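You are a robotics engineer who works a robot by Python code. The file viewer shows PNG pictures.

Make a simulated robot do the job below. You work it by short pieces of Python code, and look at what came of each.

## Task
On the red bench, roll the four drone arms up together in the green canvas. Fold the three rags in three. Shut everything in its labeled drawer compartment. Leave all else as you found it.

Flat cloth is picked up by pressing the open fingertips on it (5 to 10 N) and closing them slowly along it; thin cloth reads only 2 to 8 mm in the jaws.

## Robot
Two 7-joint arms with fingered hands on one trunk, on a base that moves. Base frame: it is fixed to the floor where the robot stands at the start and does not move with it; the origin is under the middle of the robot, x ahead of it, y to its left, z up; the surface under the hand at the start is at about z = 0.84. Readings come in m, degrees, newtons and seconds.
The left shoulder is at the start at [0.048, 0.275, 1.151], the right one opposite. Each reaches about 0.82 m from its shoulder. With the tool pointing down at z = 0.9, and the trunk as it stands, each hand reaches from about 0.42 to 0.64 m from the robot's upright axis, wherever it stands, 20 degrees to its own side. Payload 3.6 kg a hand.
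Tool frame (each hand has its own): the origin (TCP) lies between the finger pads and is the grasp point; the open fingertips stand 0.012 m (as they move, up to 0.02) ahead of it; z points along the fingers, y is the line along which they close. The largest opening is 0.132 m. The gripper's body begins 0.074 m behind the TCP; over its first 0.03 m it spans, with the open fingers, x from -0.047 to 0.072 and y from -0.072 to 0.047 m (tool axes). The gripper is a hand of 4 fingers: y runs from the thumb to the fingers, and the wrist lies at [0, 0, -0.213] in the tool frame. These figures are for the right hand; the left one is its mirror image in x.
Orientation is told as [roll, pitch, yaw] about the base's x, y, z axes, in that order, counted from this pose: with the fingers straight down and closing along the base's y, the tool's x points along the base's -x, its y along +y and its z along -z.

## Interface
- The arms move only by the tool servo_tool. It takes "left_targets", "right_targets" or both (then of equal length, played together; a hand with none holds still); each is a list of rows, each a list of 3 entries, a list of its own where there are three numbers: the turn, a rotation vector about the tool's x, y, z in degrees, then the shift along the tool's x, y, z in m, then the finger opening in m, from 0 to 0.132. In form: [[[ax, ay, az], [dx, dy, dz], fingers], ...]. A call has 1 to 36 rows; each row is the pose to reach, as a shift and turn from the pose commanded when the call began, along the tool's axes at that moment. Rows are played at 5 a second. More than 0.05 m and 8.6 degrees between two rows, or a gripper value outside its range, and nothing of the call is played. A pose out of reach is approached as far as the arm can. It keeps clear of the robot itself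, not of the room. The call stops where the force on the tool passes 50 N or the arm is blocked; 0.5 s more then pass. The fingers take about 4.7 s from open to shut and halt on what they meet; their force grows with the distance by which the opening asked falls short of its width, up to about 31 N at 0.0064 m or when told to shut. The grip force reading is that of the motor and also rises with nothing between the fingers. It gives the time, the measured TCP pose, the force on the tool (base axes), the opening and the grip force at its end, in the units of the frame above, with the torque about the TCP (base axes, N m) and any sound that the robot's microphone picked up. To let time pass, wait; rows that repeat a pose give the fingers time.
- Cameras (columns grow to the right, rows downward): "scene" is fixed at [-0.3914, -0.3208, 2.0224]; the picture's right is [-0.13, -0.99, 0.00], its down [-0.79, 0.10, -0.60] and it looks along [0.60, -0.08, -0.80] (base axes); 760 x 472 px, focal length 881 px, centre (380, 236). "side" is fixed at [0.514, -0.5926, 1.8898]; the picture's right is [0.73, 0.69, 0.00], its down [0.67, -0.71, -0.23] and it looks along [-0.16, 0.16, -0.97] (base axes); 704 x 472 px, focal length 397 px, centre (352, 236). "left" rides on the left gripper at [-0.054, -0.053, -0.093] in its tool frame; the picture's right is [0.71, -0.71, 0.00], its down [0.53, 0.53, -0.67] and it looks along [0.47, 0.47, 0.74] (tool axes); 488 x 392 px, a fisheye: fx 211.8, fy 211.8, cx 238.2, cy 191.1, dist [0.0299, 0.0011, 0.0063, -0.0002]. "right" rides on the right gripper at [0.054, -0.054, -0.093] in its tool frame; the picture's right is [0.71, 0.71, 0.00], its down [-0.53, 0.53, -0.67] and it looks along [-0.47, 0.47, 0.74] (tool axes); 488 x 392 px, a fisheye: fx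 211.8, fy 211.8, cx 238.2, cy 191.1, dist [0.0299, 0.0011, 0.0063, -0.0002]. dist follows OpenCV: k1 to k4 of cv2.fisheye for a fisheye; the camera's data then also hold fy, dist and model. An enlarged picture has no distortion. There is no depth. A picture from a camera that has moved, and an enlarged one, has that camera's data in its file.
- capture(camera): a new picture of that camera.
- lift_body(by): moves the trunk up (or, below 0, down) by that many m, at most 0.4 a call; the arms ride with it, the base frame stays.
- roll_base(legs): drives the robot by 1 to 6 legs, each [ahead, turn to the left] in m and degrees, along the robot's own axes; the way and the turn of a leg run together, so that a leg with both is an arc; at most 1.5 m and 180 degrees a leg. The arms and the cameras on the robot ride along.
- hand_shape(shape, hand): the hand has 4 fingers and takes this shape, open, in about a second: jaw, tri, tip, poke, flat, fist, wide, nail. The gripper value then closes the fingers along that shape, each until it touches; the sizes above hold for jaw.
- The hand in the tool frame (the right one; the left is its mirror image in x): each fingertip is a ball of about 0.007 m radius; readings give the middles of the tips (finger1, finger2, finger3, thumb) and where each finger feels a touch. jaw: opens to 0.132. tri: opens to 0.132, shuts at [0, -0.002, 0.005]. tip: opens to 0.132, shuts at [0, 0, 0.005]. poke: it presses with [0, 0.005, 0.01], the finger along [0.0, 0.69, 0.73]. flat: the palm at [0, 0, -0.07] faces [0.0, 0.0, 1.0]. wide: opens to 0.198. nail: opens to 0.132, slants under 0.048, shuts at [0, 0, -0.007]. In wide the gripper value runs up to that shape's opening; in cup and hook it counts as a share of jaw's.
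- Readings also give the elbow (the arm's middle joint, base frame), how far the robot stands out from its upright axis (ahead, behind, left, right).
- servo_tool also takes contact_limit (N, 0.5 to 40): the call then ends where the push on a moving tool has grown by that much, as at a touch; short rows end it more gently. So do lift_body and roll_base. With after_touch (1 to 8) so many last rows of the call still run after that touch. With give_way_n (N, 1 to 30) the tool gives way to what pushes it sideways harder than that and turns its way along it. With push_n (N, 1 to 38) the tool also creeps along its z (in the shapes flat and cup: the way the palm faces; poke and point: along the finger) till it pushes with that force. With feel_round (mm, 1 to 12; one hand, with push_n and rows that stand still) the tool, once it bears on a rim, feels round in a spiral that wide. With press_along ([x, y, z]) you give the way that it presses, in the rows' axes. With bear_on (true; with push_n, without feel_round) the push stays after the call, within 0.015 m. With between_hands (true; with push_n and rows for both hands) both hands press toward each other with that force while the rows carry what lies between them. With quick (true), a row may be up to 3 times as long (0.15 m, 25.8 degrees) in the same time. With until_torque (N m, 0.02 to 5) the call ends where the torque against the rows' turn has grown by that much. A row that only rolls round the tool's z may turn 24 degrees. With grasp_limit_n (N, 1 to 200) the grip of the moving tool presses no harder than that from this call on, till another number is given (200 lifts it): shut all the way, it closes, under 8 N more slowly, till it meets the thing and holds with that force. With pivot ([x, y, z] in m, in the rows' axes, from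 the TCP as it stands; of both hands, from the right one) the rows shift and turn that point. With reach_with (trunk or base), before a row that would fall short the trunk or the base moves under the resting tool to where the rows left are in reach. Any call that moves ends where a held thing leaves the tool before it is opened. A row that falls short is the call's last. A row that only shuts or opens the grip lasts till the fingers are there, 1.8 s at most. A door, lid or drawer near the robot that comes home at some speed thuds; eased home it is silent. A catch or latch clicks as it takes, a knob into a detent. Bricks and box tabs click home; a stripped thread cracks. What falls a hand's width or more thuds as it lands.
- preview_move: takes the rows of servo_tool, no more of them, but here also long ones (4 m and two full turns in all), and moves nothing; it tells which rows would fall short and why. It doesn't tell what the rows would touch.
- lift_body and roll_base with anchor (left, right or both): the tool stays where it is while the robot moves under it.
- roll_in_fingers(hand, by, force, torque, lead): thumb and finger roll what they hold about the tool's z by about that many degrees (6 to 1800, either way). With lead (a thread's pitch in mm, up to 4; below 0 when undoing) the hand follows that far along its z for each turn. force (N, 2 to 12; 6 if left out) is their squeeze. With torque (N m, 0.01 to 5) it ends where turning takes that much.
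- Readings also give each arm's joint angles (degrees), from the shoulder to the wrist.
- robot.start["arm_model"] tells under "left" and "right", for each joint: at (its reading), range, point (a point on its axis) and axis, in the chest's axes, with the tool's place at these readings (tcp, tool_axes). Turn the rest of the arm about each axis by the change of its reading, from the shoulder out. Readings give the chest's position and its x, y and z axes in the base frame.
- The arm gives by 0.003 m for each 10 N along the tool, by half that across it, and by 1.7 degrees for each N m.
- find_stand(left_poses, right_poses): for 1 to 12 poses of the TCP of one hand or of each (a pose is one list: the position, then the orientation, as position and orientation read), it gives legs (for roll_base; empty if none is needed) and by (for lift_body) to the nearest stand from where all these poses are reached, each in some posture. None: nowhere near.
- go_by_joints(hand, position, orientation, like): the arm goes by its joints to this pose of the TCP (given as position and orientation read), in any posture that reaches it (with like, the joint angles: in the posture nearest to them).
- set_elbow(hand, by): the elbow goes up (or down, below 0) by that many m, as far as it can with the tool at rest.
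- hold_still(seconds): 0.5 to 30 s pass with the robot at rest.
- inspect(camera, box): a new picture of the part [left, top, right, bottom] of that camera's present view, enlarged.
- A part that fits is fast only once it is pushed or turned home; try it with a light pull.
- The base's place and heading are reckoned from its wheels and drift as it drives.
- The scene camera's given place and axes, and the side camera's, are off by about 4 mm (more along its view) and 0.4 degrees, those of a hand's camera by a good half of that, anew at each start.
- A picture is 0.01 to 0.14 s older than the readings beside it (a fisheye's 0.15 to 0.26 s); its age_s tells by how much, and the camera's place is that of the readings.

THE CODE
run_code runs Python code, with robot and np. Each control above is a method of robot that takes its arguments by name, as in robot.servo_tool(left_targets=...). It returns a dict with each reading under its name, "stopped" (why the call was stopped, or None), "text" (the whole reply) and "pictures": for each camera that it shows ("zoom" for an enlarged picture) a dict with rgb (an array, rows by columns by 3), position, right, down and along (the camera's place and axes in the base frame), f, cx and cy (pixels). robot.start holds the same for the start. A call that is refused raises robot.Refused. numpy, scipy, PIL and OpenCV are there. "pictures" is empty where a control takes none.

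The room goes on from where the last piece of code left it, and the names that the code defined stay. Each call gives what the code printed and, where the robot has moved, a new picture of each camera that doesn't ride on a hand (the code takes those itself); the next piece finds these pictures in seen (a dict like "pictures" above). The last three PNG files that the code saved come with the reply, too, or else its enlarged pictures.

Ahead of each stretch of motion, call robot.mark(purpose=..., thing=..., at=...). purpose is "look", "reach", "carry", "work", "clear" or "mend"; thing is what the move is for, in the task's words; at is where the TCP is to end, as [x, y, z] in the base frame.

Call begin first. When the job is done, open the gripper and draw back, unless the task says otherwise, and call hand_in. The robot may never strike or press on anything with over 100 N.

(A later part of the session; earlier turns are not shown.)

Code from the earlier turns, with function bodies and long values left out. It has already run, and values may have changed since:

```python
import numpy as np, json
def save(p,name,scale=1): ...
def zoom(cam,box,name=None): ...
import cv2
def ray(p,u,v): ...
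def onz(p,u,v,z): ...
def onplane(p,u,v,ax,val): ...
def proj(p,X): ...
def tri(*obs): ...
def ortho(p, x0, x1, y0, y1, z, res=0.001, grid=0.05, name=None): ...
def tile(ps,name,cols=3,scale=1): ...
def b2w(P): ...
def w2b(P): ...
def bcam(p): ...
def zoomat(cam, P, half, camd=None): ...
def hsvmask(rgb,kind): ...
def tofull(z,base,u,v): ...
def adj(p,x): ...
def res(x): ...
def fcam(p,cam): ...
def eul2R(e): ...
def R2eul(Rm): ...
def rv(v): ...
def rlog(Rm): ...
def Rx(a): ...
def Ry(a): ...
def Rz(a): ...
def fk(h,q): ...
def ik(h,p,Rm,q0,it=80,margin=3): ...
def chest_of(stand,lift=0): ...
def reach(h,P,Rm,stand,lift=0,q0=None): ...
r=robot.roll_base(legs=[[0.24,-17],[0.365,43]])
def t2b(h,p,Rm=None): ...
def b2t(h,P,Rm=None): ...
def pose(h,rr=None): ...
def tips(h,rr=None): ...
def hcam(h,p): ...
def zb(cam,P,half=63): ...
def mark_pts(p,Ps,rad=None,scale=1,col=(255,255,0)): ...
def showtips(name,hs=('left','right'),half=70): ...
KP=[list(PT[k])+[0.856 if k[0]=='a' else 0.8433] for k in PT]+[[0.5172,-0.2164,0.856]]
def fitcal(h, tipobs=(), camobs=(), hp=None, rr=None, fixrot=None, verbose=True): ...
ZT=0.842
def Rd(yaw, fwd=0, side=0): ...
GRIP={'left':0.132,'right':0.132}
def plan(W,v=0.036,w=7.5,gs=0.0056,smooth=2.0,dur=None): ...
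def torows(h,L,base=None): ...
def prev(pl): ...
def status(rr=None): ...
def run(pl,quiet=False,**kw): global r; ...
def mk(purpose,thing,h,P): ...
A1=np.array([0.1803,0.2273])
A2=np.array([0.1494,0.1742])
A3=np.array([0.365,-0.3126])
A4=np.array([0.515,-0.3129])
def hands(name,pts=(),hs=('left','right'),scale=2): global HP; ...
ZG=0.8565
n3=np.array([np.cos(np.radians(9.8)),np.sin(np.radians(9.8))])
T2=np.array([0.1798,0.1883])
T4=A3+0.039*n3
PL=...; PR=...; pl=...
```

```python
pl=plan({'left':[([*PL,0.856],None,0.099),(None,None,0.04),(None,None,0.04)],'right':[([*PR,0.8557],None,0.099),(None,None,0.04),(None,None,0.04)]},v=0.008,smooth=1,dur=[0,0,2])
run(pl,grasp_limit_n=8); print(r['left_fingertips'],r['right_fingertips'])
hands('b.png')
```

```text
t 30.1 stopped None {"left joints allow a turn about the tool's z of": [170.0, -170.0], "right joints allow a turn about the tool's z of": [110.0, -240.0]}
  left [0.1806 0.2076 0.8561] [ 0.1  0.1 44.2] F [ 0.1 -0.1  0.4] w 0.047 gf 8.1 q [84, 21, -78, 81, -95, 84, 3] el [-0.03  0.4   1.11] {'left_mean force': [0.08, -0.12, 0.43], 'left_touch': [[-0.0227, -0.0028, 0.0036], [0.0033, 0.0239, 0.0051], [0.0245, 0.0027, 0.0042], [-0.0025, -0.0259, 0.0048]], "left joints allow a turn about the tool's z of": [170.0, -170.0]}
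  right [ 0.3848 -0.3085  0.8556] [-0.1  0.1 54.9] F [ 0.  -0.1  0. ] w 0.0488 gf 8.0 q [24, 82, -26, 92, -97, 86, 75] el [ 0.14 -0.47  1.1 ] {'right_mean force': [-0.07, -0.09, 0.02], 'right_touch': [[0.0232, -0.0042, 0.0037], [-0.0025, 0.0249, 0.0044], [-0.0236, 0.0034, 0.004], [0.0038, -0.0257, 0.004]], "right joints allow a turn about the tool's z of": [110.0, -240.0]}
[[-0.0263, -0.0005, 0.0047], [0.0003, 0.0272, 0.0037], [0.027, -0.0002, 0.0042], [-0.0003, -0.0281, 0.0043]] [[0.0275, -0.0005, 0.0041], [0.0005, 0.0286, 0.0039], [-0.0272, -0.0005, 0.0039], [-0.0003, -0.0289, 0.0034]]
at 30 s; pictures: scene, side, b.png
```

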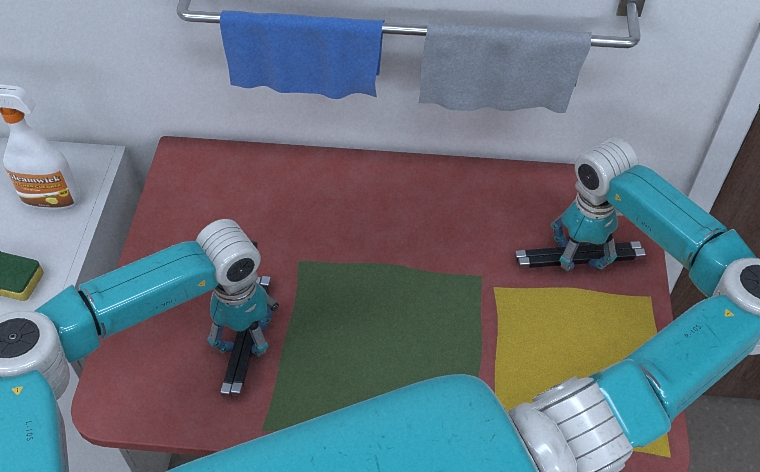

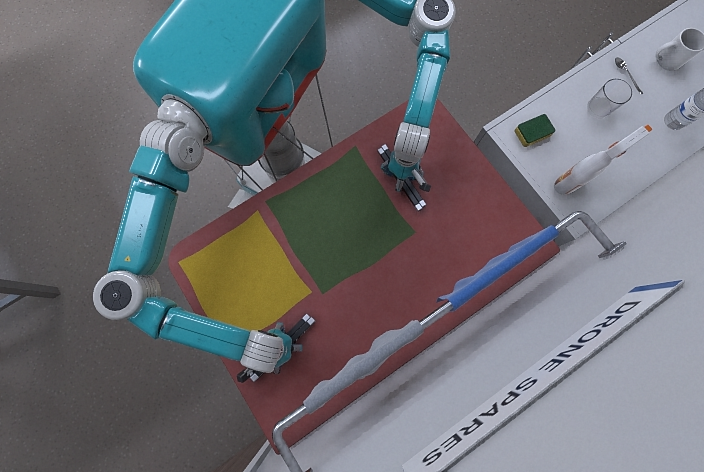

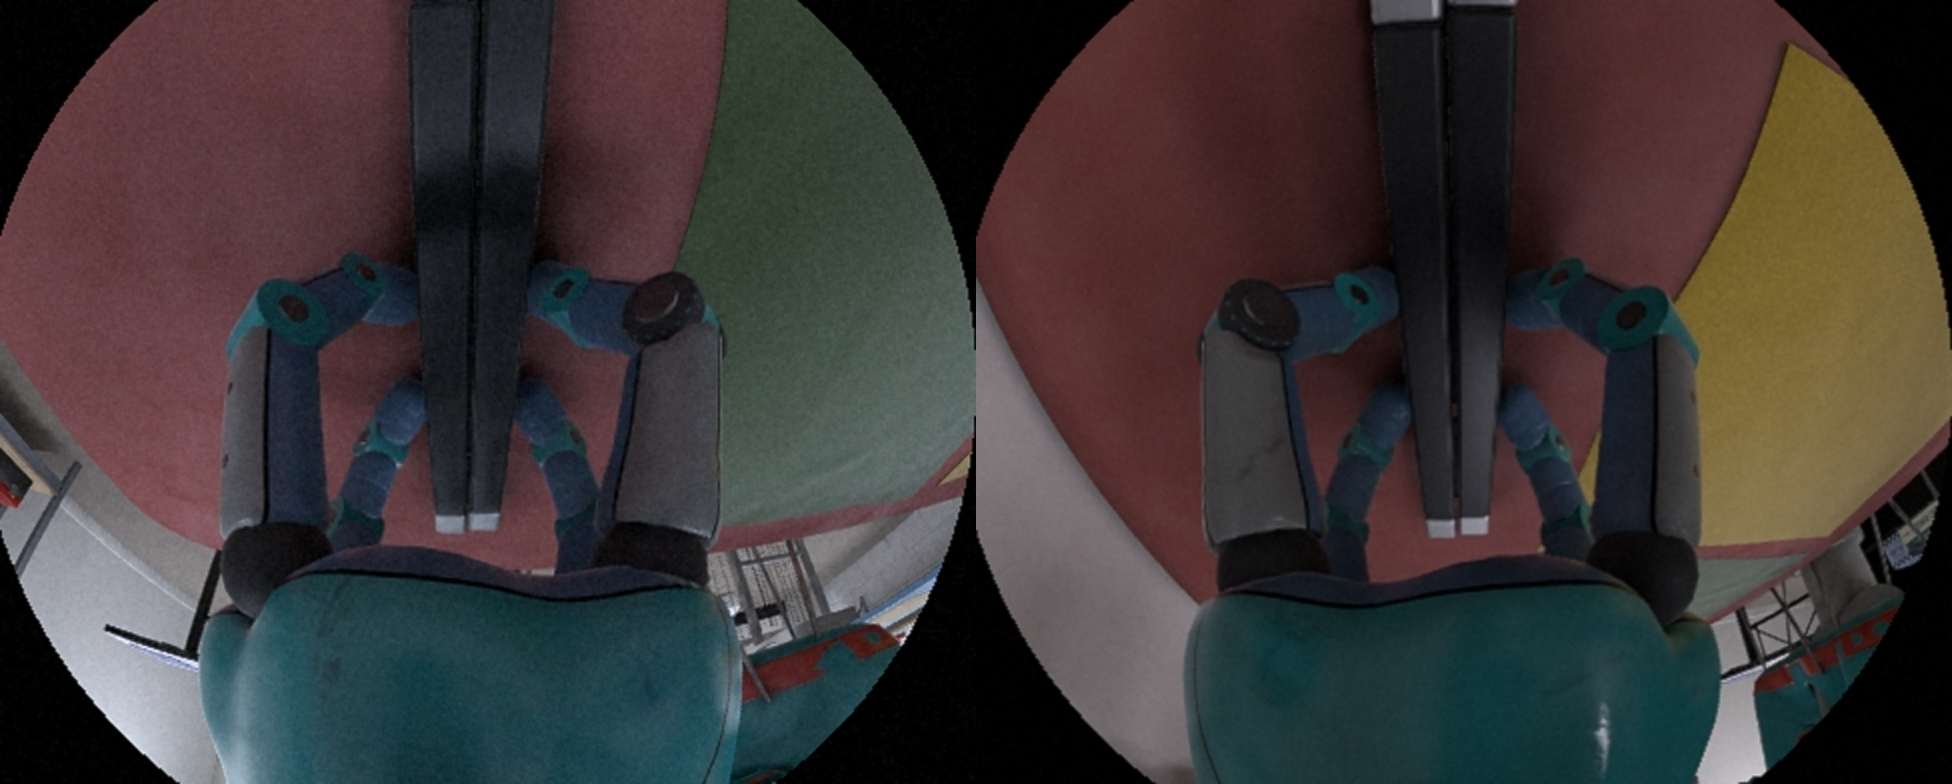

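```python
mk('carry','drone arms','left',[0.139,0.004,0.858])
pl=plan({'left':[([*PL,0.875],None),([PL[0]-0.02,PL[1],0.905],Rd(62))],'right':[([*PR,0.875],None),([PR[0]-0.01,PR[1]+0.04,0.915],Rd(66))]},v=[0.01,0.025])
run(pl)
if not r['stopped']:
    r=robot.roll_base(legs=[[0,-27.4]]); status(); print(r['robot x, y, heading'])
    showtips('a.png',half=85); hands('b.png',KP[:8])
```

```text
t 32.0 stopped None {"left joints allow a turn about the tool's z of": [190.0, -150.0], "right joints allow a turn about the tool's z of": [100.0, -240.0]}
  left [0.1594 0.2077 0.9049] [-0.2 -0.1 62.1] F [ 0.3 -0.2 -0.5] w 0.0474 gf 8.2 q [87, 26, -74, 90, -92, 88, 26] el [-0.04  0.42  1.13] {'left_touch': [[-0.0226, -0.0032, 0.0035], [0.0029, 0.0239, 0.0038], [0.0237, 0.0038, 0.0038], [-0.0027, -0.0255, 0.004]], "left joints allow a turn about the tool's z of": [190.0, -150.0]}
  right [ 0.3737 -0.2695  0.9154] [-0.1  0.3 65.7] F [ 0.1 -0.2 -0.5] w 0.0485 gf 7.8 q [32, 83, -25, 98, -94, 94, 72] el [ 0.16 -0.46  1.11] {'right_touch': [[0.0235, -0.0026, 0.0038], [-0.0034, 0.0249, 0.0042], [-0.0243, 0.0028, 0.0041], [0.0026, -0.0256, 0.0035]], "right joints allow a turn about the tool's z of": [100.0, -240.0]}
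t 35.9 stopped None {}
  left [0.2145 0.0259 0.905 ] [-0.1 -0.1 33.7] F [ 0.1 -0.4 -0.6] w 0.047 gf 8.7 q [88, 25, -74, 89, -92, 88, 26] el [0.14 0.31 1.13] {'left_touch': [[-0.0224, -0.0031, 0.0037], [0.0031, 0.0236, 0.0041], [0.0238, 0.0024, 0.0042], [-0.0025, -0.0264, 0.0039]]}
  right [ 0.1759 -0.4973  0.9147] [-0.1  0.2 37.3] F [-0.1 -0.1 -0.2] w 0.0485 gf 8.5 q [32, 83, -25, 98, -94, 93, 72] el [-0.11 -0.56  1.12] {'right_touch': [[0.0232, -0.0031, 0.0039], [-0.0027, 0.0241, 0.0045], [-0.0245, 0.0027, 0.0047], [0.0032, -0.025, 0.0044]]}
[-0.114, -0.3046, -14.6]
at 36 s; pictures: scene, side, a.png, b.png
```

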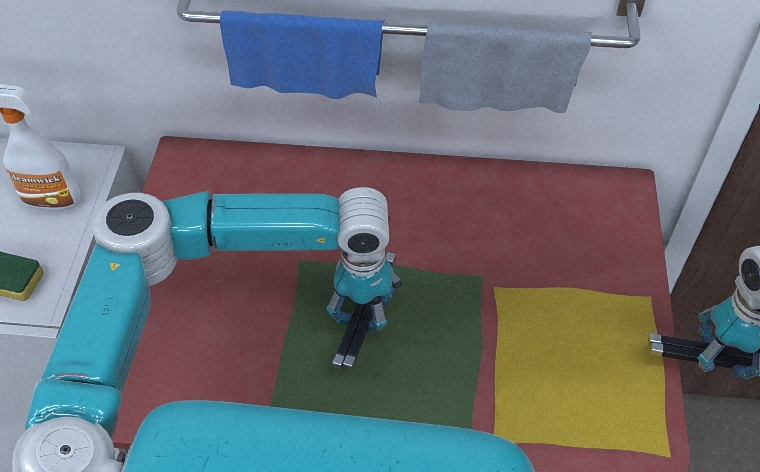

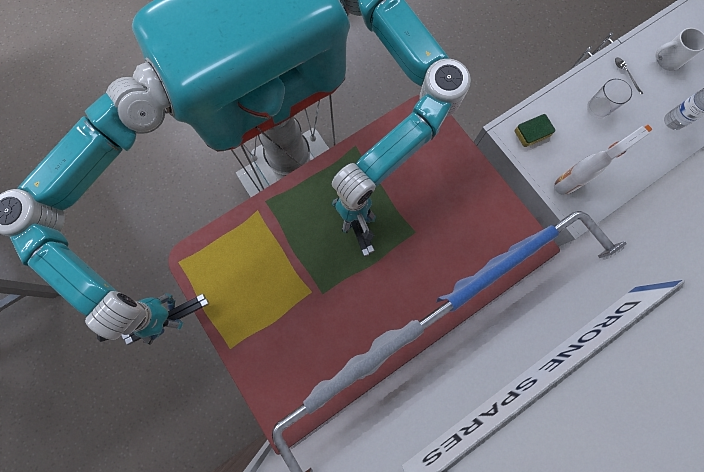

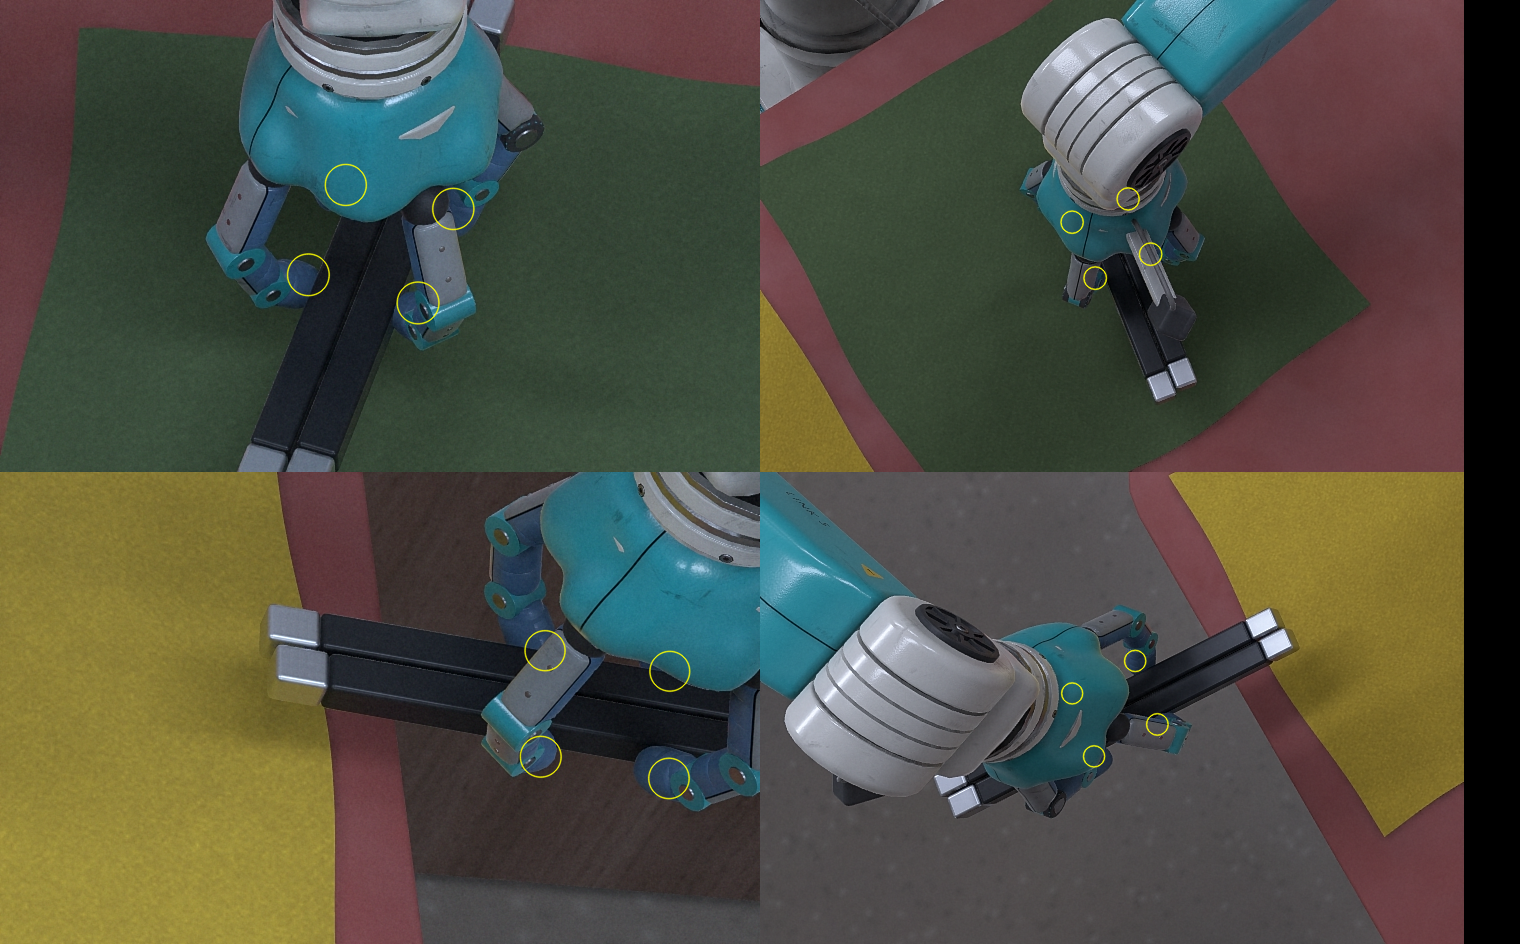

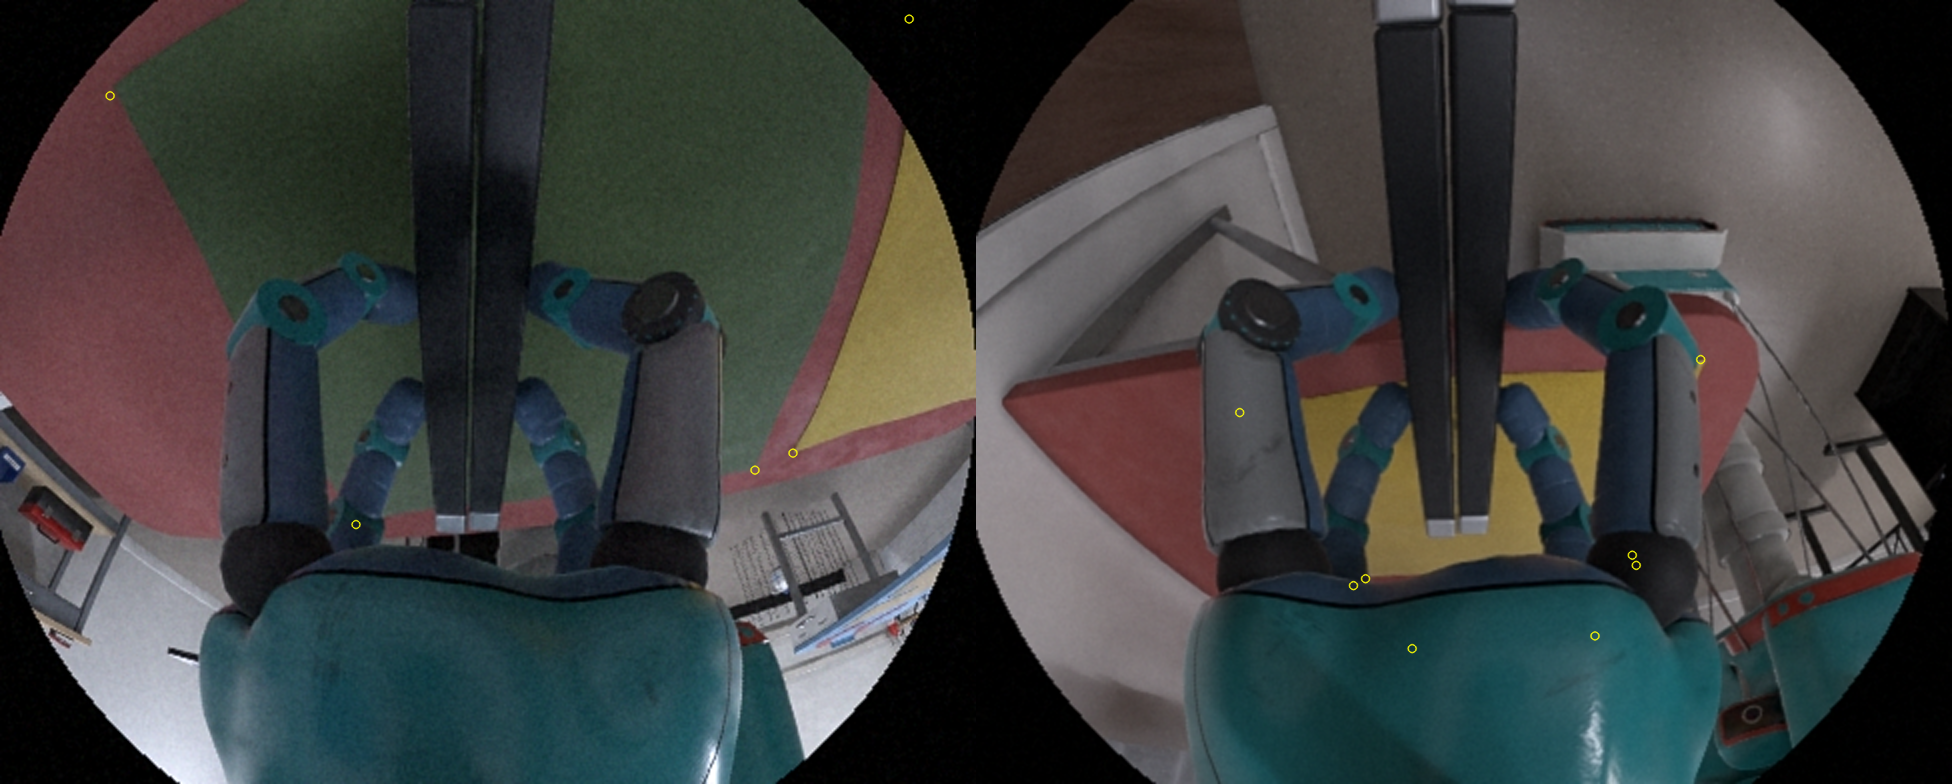

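```python
ST=np.array([0.139,0.003])
pl=plan({'left':[([ST[0]+0.003,ST[1],0.885],Rd(128)),([*ST,0.866],Rd(135))],'right':[([0.16,-0.29,0.915],Rd(44)),([0.158,-0.275,0.915],Rd(45))]},v=[0.03,0.01])
prev(pl); run(pl)
pl=plan({'left':[([*ST,0.853],Rd(135))]},v=0.003,smooth=1)
run(pl,contact_limit=2.5)
tile([zb('side',[*ST,0.85],70),zb('scene',[*ST,0.85],110)],'a.png',2); hands('b.png',KP[:8],hs=['left'])
```

```text
17 rows: every row is in reach
left fingertips at the last pose, as now bent (base frame): [[0.222, -0.381, 0.863], [0.213, -0.418, 0.863], [0.25, -0.426, 0.863], [0.261, -0.388, 0.863]]
right fingertips at the last pose, as now bent (base frame): [[0.171, -0.693, 0.905], [0.179, -0.655, 0.905], [0.216, -0.664, 0.905], [0.209, -0.703, 0.905]]
t 39.9 stopped None {"left joints allow a turn about the tool's z of": [310.0, -30.0], "right joints allow a turn about the tool's z of": [70.0, -270.0]}
  left [0.1391 0.0031 0.866 ] [1.000e-01 0.000e+00 1.348e+02] F [ 0.1 -0.2 -0.4] w 0.0474 gf 7.8 q [82, 21, -76, 100, -99, 88, 141] el [0.14 0.29 1.1 ] {'left_touch': [[-0.0234, -0.0034, 0.0033], [0.0028, 0.0239, 0.0041], [0.0246, 0.0034, 0.0039], [-0.0033, -0.0264, 0.0042]], "left joints allow a turn about the tool's z of": [310.0, -30.0]}
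  right [ 0.1579 -0.2745  0.9151] [ 0.1  0.1 44.9] F [ 0.2  0.  -0.5] w 0.0485 gf 7.8 q [52, 65, -43, 121, -97, 100, 106] el [-0.01 -0.51  1.08] {'right_touch': [[0.0232, -0.0031, 0.0049], [-0.0033, 0.0238, 0.0044], [-0.0243, 0.0027, 0.0034], [0.003, -0.0259, 0.0043]], "right joints allow a turn about the tool's z of": [70.0, -270.0]}
t 41.8 stopped stopped in row 6 (left hand): the force on the tool changed by as much as was asked; the commanded pose now lies on the row's line, as far along as the tool got {"left joints allow a turn about the tool's z of": [310.0, -30.0], 'stopped in row 6 (left hand)': "the force on the tool changed by as much as was asked; the commanded pose now lies on the row's line, as far along as the tool got"}
  left [0.139  0.0024 0.8558] [1.000e-01 0.000e+00 1.353e+02] F [ 0.2 -0.4  0. ] w 0.0474 gf 8.0 q [81, 20, -77, 100, -100, 87, 141] el [0.14 0.29 1.09] {'left_touch': [[-0.023, -0.0033, 0.004], [0.0023, 0.0238, 0.0035], [0.0246, 0.0036, 0.005], [-0.0031, -0.0258, 0.0042]], "left joints allow a turn about the tool's z of": [310.0, -30.0]}
  right [ 0.1578 -0.2747  0.915 ] [ 0.1  0.1 44.9] F [-0.1 -0.  -0.5] w 0.0481 gf 8.2 q [52, 65, -43, 121, -97, 100, 106] el [-0.01 -0.51  1.08] {'right_touch': [[0.0223, -0.0023, 0.004], [-0.0028, 0.0248, 0.0038], [-0.0243, 0.0031, 0.0035], [0.0039, -0.0261, 0.0038]]}
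at 42 s; pictures: scene, side, a.png, b.png
```

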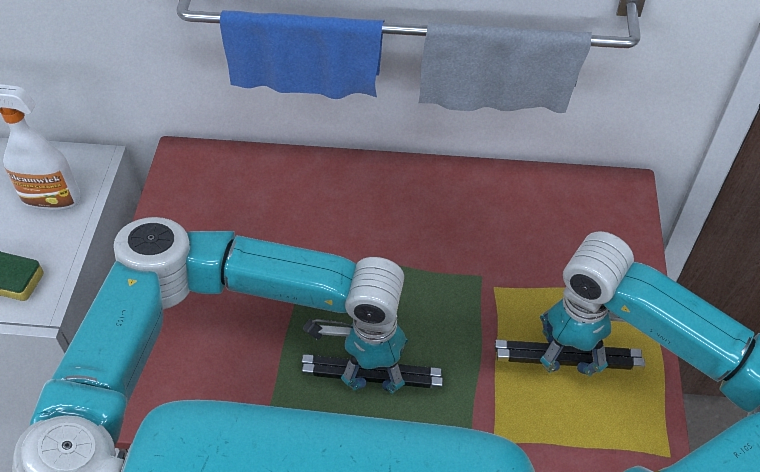

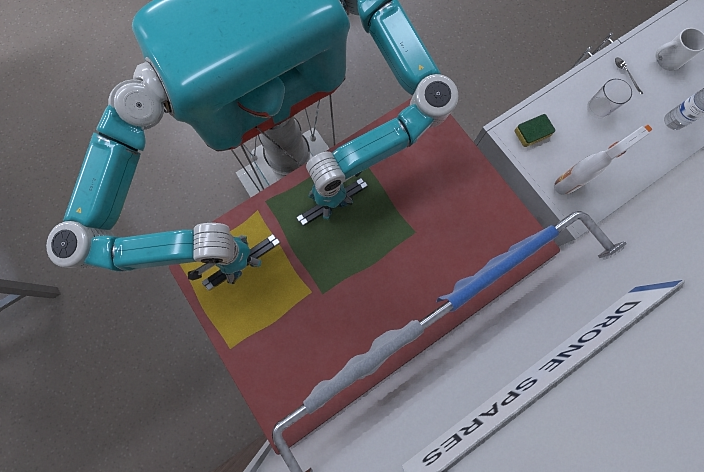

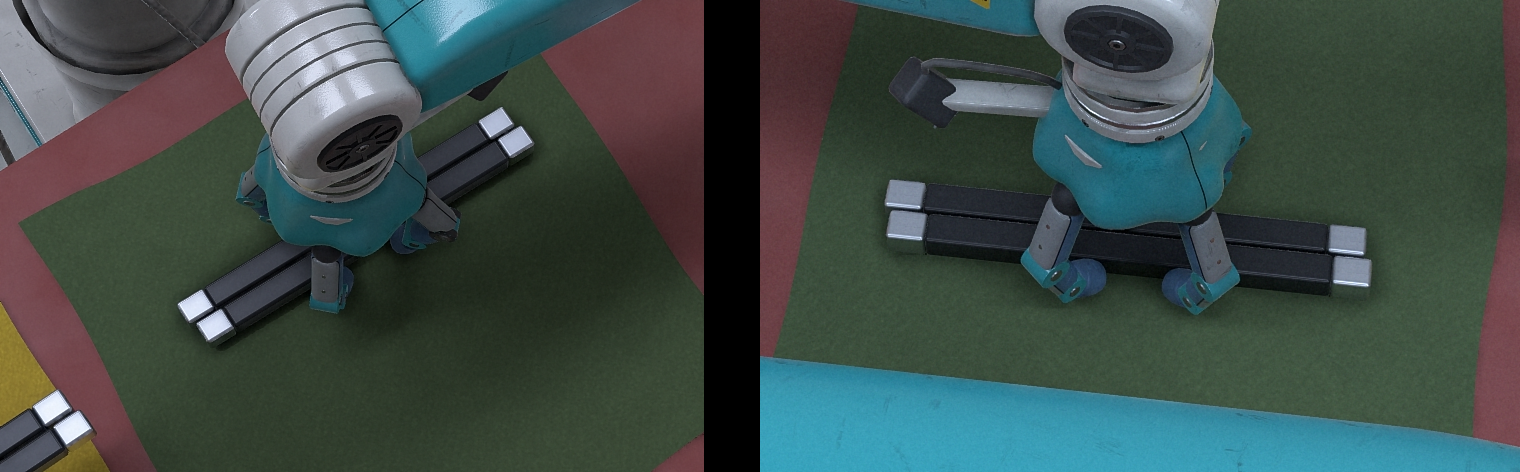

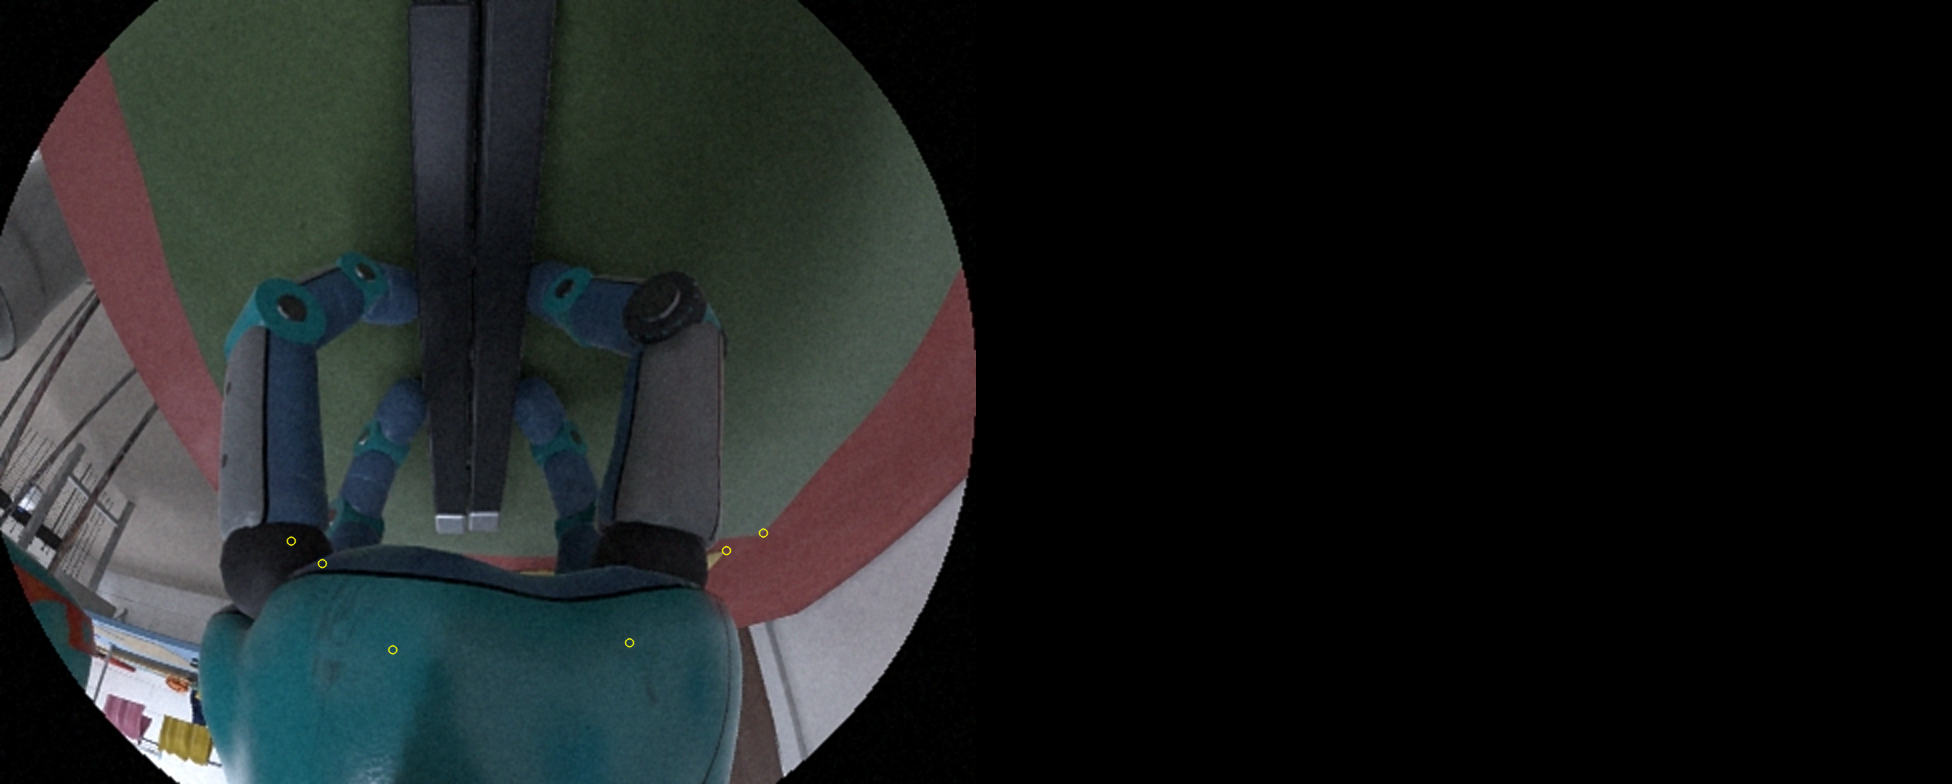

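```python
mk('clear','drone arms','left',[0.07,0.2,0.92])
run(plan({'left':[(None,None,0.058),([*ST,0.885],None,0.06)]},v=0.012,smooth=1,dur=[4,0]),quiet=True)
z1=zb('side',[*ST,0.85],70); z2=zb('scene',[*ST,0.85],110)
def capsin(z,zh):
    m=hsvmask(z['rgb'],'cap'); n,lab,st,ce=cv2.connectedComponentsWithStats(m); out=[]
    for i in range(1,n):
        a_=st[i,4]*(np.linalg.norm(onz(z,*ce[i],zh)-z['position'])/z['f'])**2
        if 0.8e-4<a_<5e-4 and st[i,4]>0.4*st[i,2]*st[i,3]: out.append(onz(z,ce[i][0]+.5,ce[i][1]+.5,zh)[:2].round(4))
    return np.array(out)
print(capsin(z1,0.857),capsin(z2,0.857))
mk('carry','drone arms','right',[*ST,0.871])
pl=plan({'left':[([0.10,0.12,0.915],Rd(90),0.055),([0.07,0.20,0.92],Rd(40),0.045),([0.065,0.205,0.92],Rd(25),0.042)],'right':[([0.15,-0.18,0.913],Rd(45)),([*ST,0.90],Rd(45)),([*ST,0.882],Rd(45))]},v=[0.03,0.03,0.01])
prev(pl); run(pl)
z1=zb('side',[*ST,0.85],70); z2=zb('scene',[*ST,0.85],110)
tile([z1,z2],'a.png',2); hands('b.png',[],hs=['right'])
```

```text
[[-0.0009  0.0201]
 [-0.0134 -0.1184]
 [ 0.1302  0.1034]
 [ 0.1453  0.1063]
 [ 0.1268 -0.0894]
 [ 0.1418 -0.0865]
 [ 0.1318 -0.1825]
 [ 0.1477 -0.1791]] [[ 0.2173  0.0783]
 [ 0.1448  0.1065]
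 [ 0.1298  0.1035]
 [ 0.1415 -0.0866]
 [ 0.1266 -0.0894]]
17 rows: every row is in reach
left fingertips at the last pose, as now bent (base frame): [[0.247, -0.182, 0.916], [0.204, -0.153, 0.916], [0.175, -0.197, 0.915], [0.218, -0.225, 0.916]]
right fingertips at the last pose, as now bent (base frame): [[0.216, -0.418, 0.872], [0.224, -0.38, 0.872], [0.262, -0.389, 0.872], [0.254, -0.428, 0.872]]
t 48.3 stopped None {"left joints allow a turn about the tool's z of": [200.0, -140.0], "right joints allow a turn about the tool's z of": [40.0, -310.0]}
  left [0.0655 0.2058 0.9199] [ 0.  -0.3 25. ] F [ 0.3 -0.1  0.1] w 0.0414 gf 0.1 q [77, 61, -70, 142, -91, 88, 33] el [0.08 0.49 1.15] {"left joints allow a turn about the tool's z of": [200.0, -140.0]}
  right [0.1388 0.0032 0.8818] [ 0.1  0.  44.9] F [ 0.  -0.2 -0.5] w 0.0481 gf 7.9 q [75, 22, -67, 103, -104, 97, 137] el [ 0.12 -0.28  1.07] {'right_touch': [[0.0238, -0.003, 0.0041], [-0.0028, 0.0245, 0.0041], [-0.0235, 0.0032, 0.0042], [0.0035, -0.0259, 0.0044]], "right joints allow a turn about the tool's z of": [40.0, -310.0]}
at 48 s; pictures: scene, side, a.png, b.png
```

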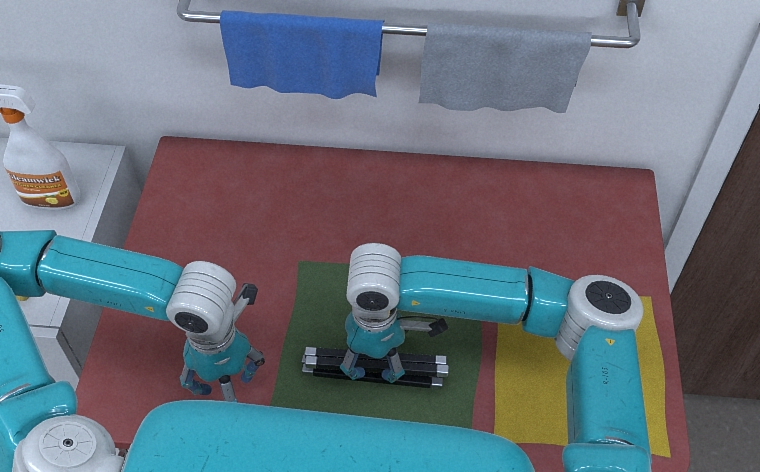

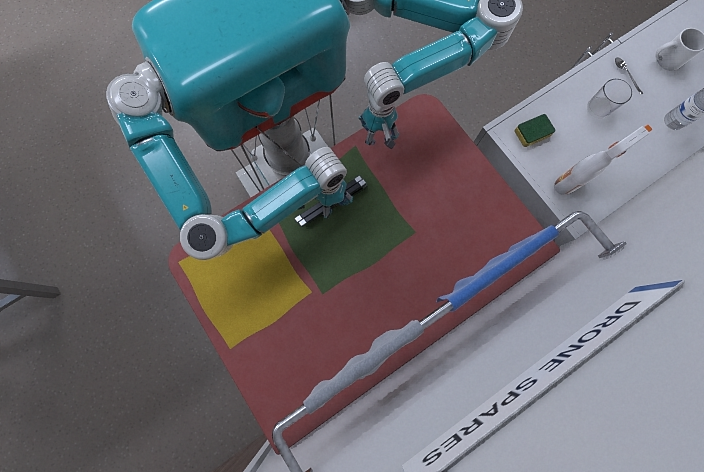

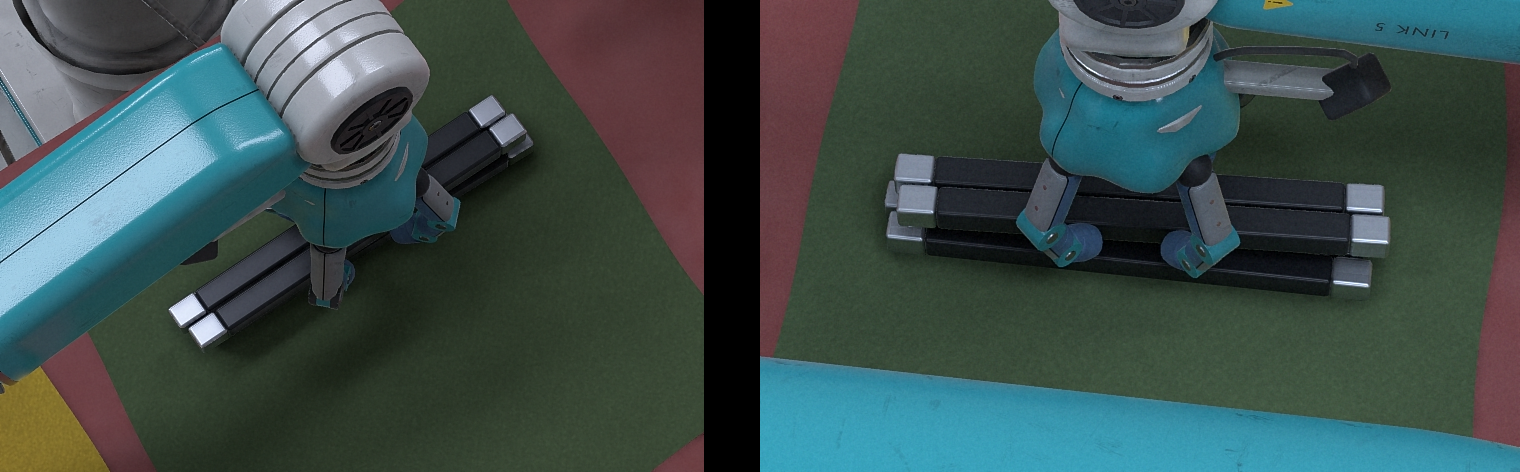

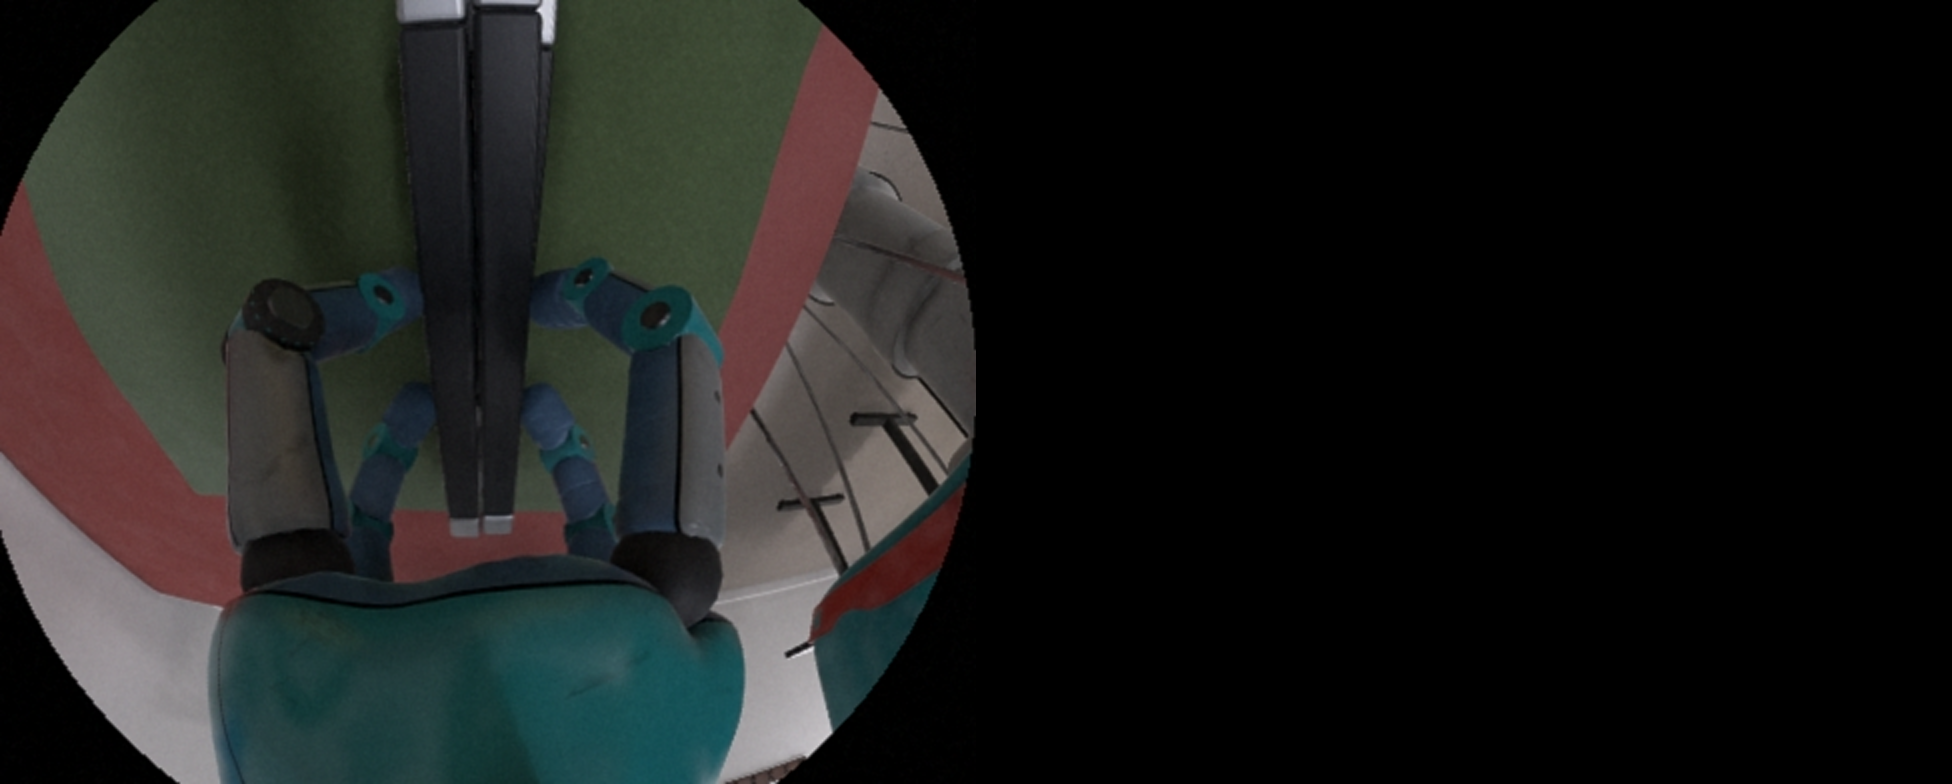

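```python
low=np.array([[0.130,0.1035],[0.145,0.1064],[0.1267,-0.0894],[0.1416,-0.0865]])
for zh in (0.879,0.882,0.885):
    print(zh,capsin(z1,zh).tolist(),capsin(z2,zh).tolist())
```

```text
0.879 [[-0.0037, -0.1187], [0.129, 0.0979], [0.1439, 0.1011], [0.1333, -0.0953], [0.1482, -0.0921]] [[0.2375, -0.0113], [0.2215, 0.0401], [0.1462, 0.1011], [0.1505, -0.0924], [0.1313, 0.0979], [0.1356, -0.0957]]
0.882 [[-0.0023, -0.1188], [0.13, 0.0972], [0.1448, 0.1004], [0.1342, -0.0954], [0.1491, -0.0922]] [[0.2356, -0.0114], [0.2196, 0.0398], [0.1445, 0.1006], [0.1488, -0.0924], [0.1297, 0.0974], [0.134, -0.0956]]
0.885 [[-0.001, -0.1188], [0.1309, 0.0965], [0.1457, 0.0997], [0.1352, -0.0956], [0.15, -0.0923]] [[0.2337, -0.0116], [0.2177, 0.0395], [0.1428, 0.1002], [0.1471, -0.0923], [0.128, 0.097], [0.1323, -0.0955]]
at 48 s; pictures: none, as the robot has not moved
```

```python
P,_=pose('right'); T=P[:2]+[-0.0036,0.006]
run(plan({'right':[([*T,0.876],Rd(42.7)),([*T,0.868],Rd(42.7))]},v=[0.004,0.002],smooth=1),contact_limit=2.0)
z1=zb('side',[*ST,0.85],70); z2=zb('scene',[*ST,0.85],110)
tile([z1,z2],'a.png',2); print(capsin(z1,0.871).tolist(),capsin(z2,0.871).tolist())
```

```text
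t 50.4 stopped stopped in row 8 (right hand): the force on the tool changed by as much as was asked; the commanded pose now lies on the row's line, as far along as the tool got {"right joints allow a turn about the tool's z of": [40.0, -310.0], 'stopped in row 8 (right hand)': "the force on the tool changed by as much as was asked; the commanded pose now lies on the row's line, as far along as the tool got"}
  left [0.0653 0.2056 0.9198] [ 0.1 -0.3 25. ] F [ 0.2 -0.2  0. ] w 0.0414 gf 0.0 q [77, 61, -70, 142, -91, 88, 33] el [0.08 0.49 1.15] {}
  right [0.1346 0.009  0.8718] [ 0.1  0.1 43.1] F [-0.   0.1  0. ] w 0.0485 gf 8.4 q [74, 20, -68, 103, -105, 96, 139] el [ 0.12 -0.28  1.06] {'right_touch': [[0.0235, -0.0028, 0.0043], [-0.0029, 0.0248, 0.0039], [-0.0239, 0.0028, 0.0039], [0.004, -0.0262, 0.0037]], "right joints allow a turn about the tool's z of": [40.0, -310.0]}
  ! right off target by 0.0039
[[-0.0072, -0.1186], [0.1286, 0.1036], [0.1436, 0.1063], [0.1267, -0.0893], [0.1417, -0.0866]] [[0.2367, 0.0575], [0.2397, -0.0063], [0.215, 0.0479], [0.1955, -0.0505], [0.1441, 0.1065], [0.1293, 0.1038], [0.1423, -0.0867], [0.1273, -0.0895]]
at 50 s; pictures: scene, side, a.png
```

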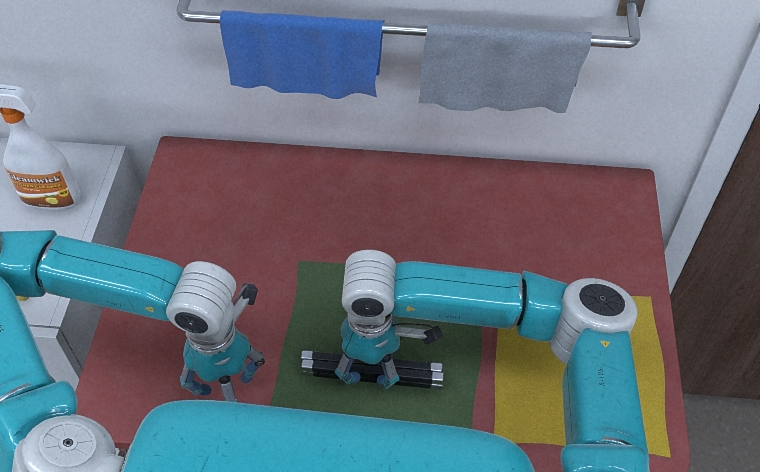

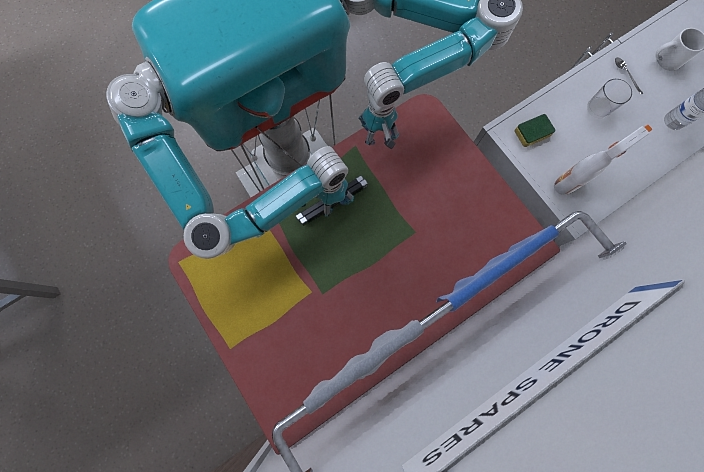

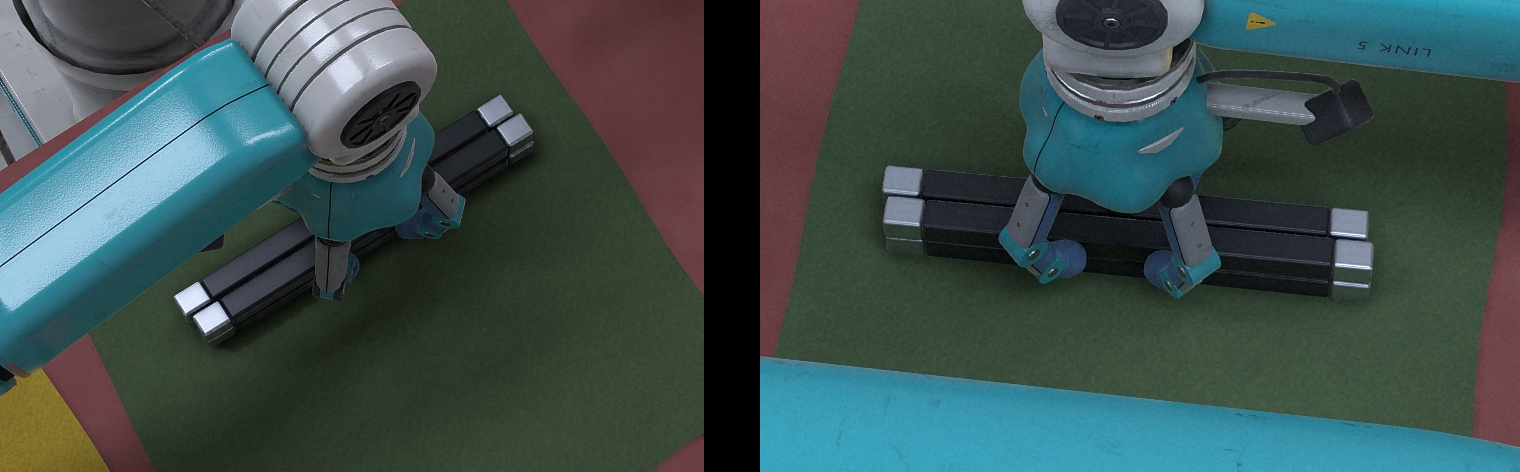

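```python
mk('clear','drone arms','right',[0.11,-0.06,0.92])
P,_=pose('right')
run(plan({'right':[(None,None,0.058),([P[0],P[1],0.9],None,0.07),([0.11,-0.06,0.92],Rd(80),0.09)]},v=[0.01,0.012,0.03],smooth=1.5,dur=[4,0,0]),quiet=True)
mk('reach','green canvas','right',[0.043,-0.11,0.857])
r=robot.hand_shape(shape='tip',hand='right'); r=robot.hand_shape(shape='tip',hand='left'); GRIP.update(left=0.132,right=0.132)
status(); print(r['left_fingertips'],r['right_fingertips'])
```

```text
t 55.6 stopped None {}
  left [0.0654 0.2056 0.9198] [ 0.1 -0.3 25. ] F [ 0.3 -0.1 -0.1] w 0.131 gf 0.1 q [77, 61, -70, 142, -91, 88, 33] el [0.08 0.49 1.15] {}
  right [ 0.11   -0.0601  0.919 ] [-0.3  0.2 79.8] F [0.2 0.3 0.3] w 0.1321 gf 0.1 q [75, 34, -64, 119, -97, 99, 107] el [ 0.11 -0.35  1.09] {}
[[-0.0927, 0.0, -0.0072], [-0.0001, 0.071, 0.006], [0.093, -0.0001, -0.0074], [-0.0003, -0.0713, 0.0058]] [[0.0956, 0.0004, -0.0076], [0.0001, 0.0733, 0.0048], [-0.0957, -0.0004, -0.0079], [0.0005, -0.0734, 0.0052]]
at 56 s; pictures: scene, side
```

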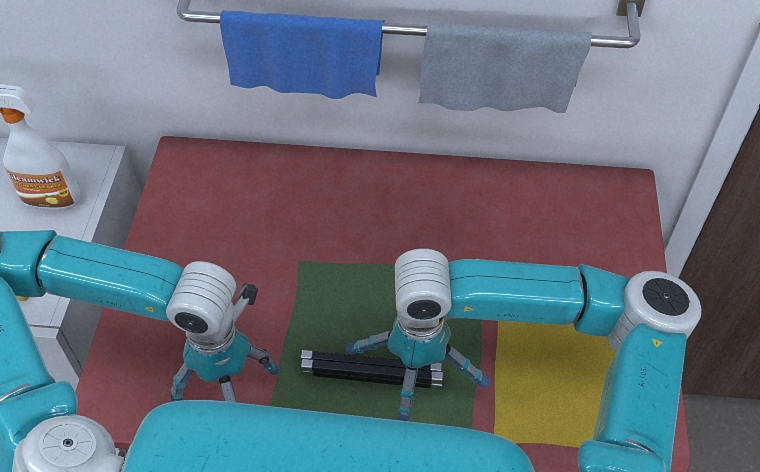

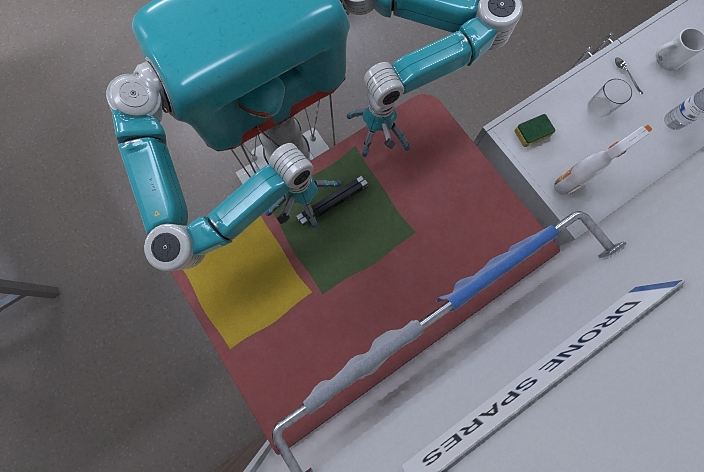

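```python
PLc=np.array([0.046,0.122]); PRc=np.array([0.046,-0.111])
pl=plan({'left':[([0.047,0.13,0.90],Rd(15),0.055),([*PLc,0.861],Rd(15),0.04)],'right':[([0.05,-0.112,0.90],Rd(158),0.055),([*PRc,0.861],Rd(165),0.04)]},v=[0.03,0.012])
prev(pl); run(pl)
tile([mark_pts(zb('side',[0.08,0,0.85],80),list(tips('left'))+list(tips('right')),0.008),zb('scene',[*ST,0.85],150)],'a.png',2); hands('b.png',KP[:8])
```

```text
20 rows: every row is in reach
left fingertips at the last pose, as now bent (base frame): [[0.266, -0.264, 0.869], [0.171, -0.196, 0.856], [0.08, -0.269, 0.869], [0.175, -0.337, 0.856]]
right fingertips at the last pose, as now bent (base frame): [[0.206, -0.538, 0.863], [0.088, -0.557, 0.85], [0.038, -0.448, 0.865], [0.157, -0.429, 0.851]]
t 60.1 stopped None {"left joints allow a turn about the tool's z of": [210.0, -140.0], "right joints allow a turn about the tool's z of": [150.0, -200.0]}
  left [0.0456 0.122  0.8612] [ 0.1  0.2 15.1] F [ 0.1 -0.4  0.3] w 0.0396 gf 0.1 q [75, 40, -78, 135, -103, 88, 36] el [0.12 0.4  1.09] {"left joints allow a turn about the tool's z of": [210.0, -140.0]}
  right [ 0.0457 -0.1111  0.8613] [ 1.000e-01 -3.000e-01  1.652e+02] F [0.1 0.  0.3] w 0.0396 gf 0.1 q [68, 42, -73, 135, -106, 92, 28] el [ 0.09 -0.4   1.07] {"right joints allow a turn about the tool's z of": [150.0, -200.0]}
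at 60 s; pictures: scene, side, a.png, b.png
```

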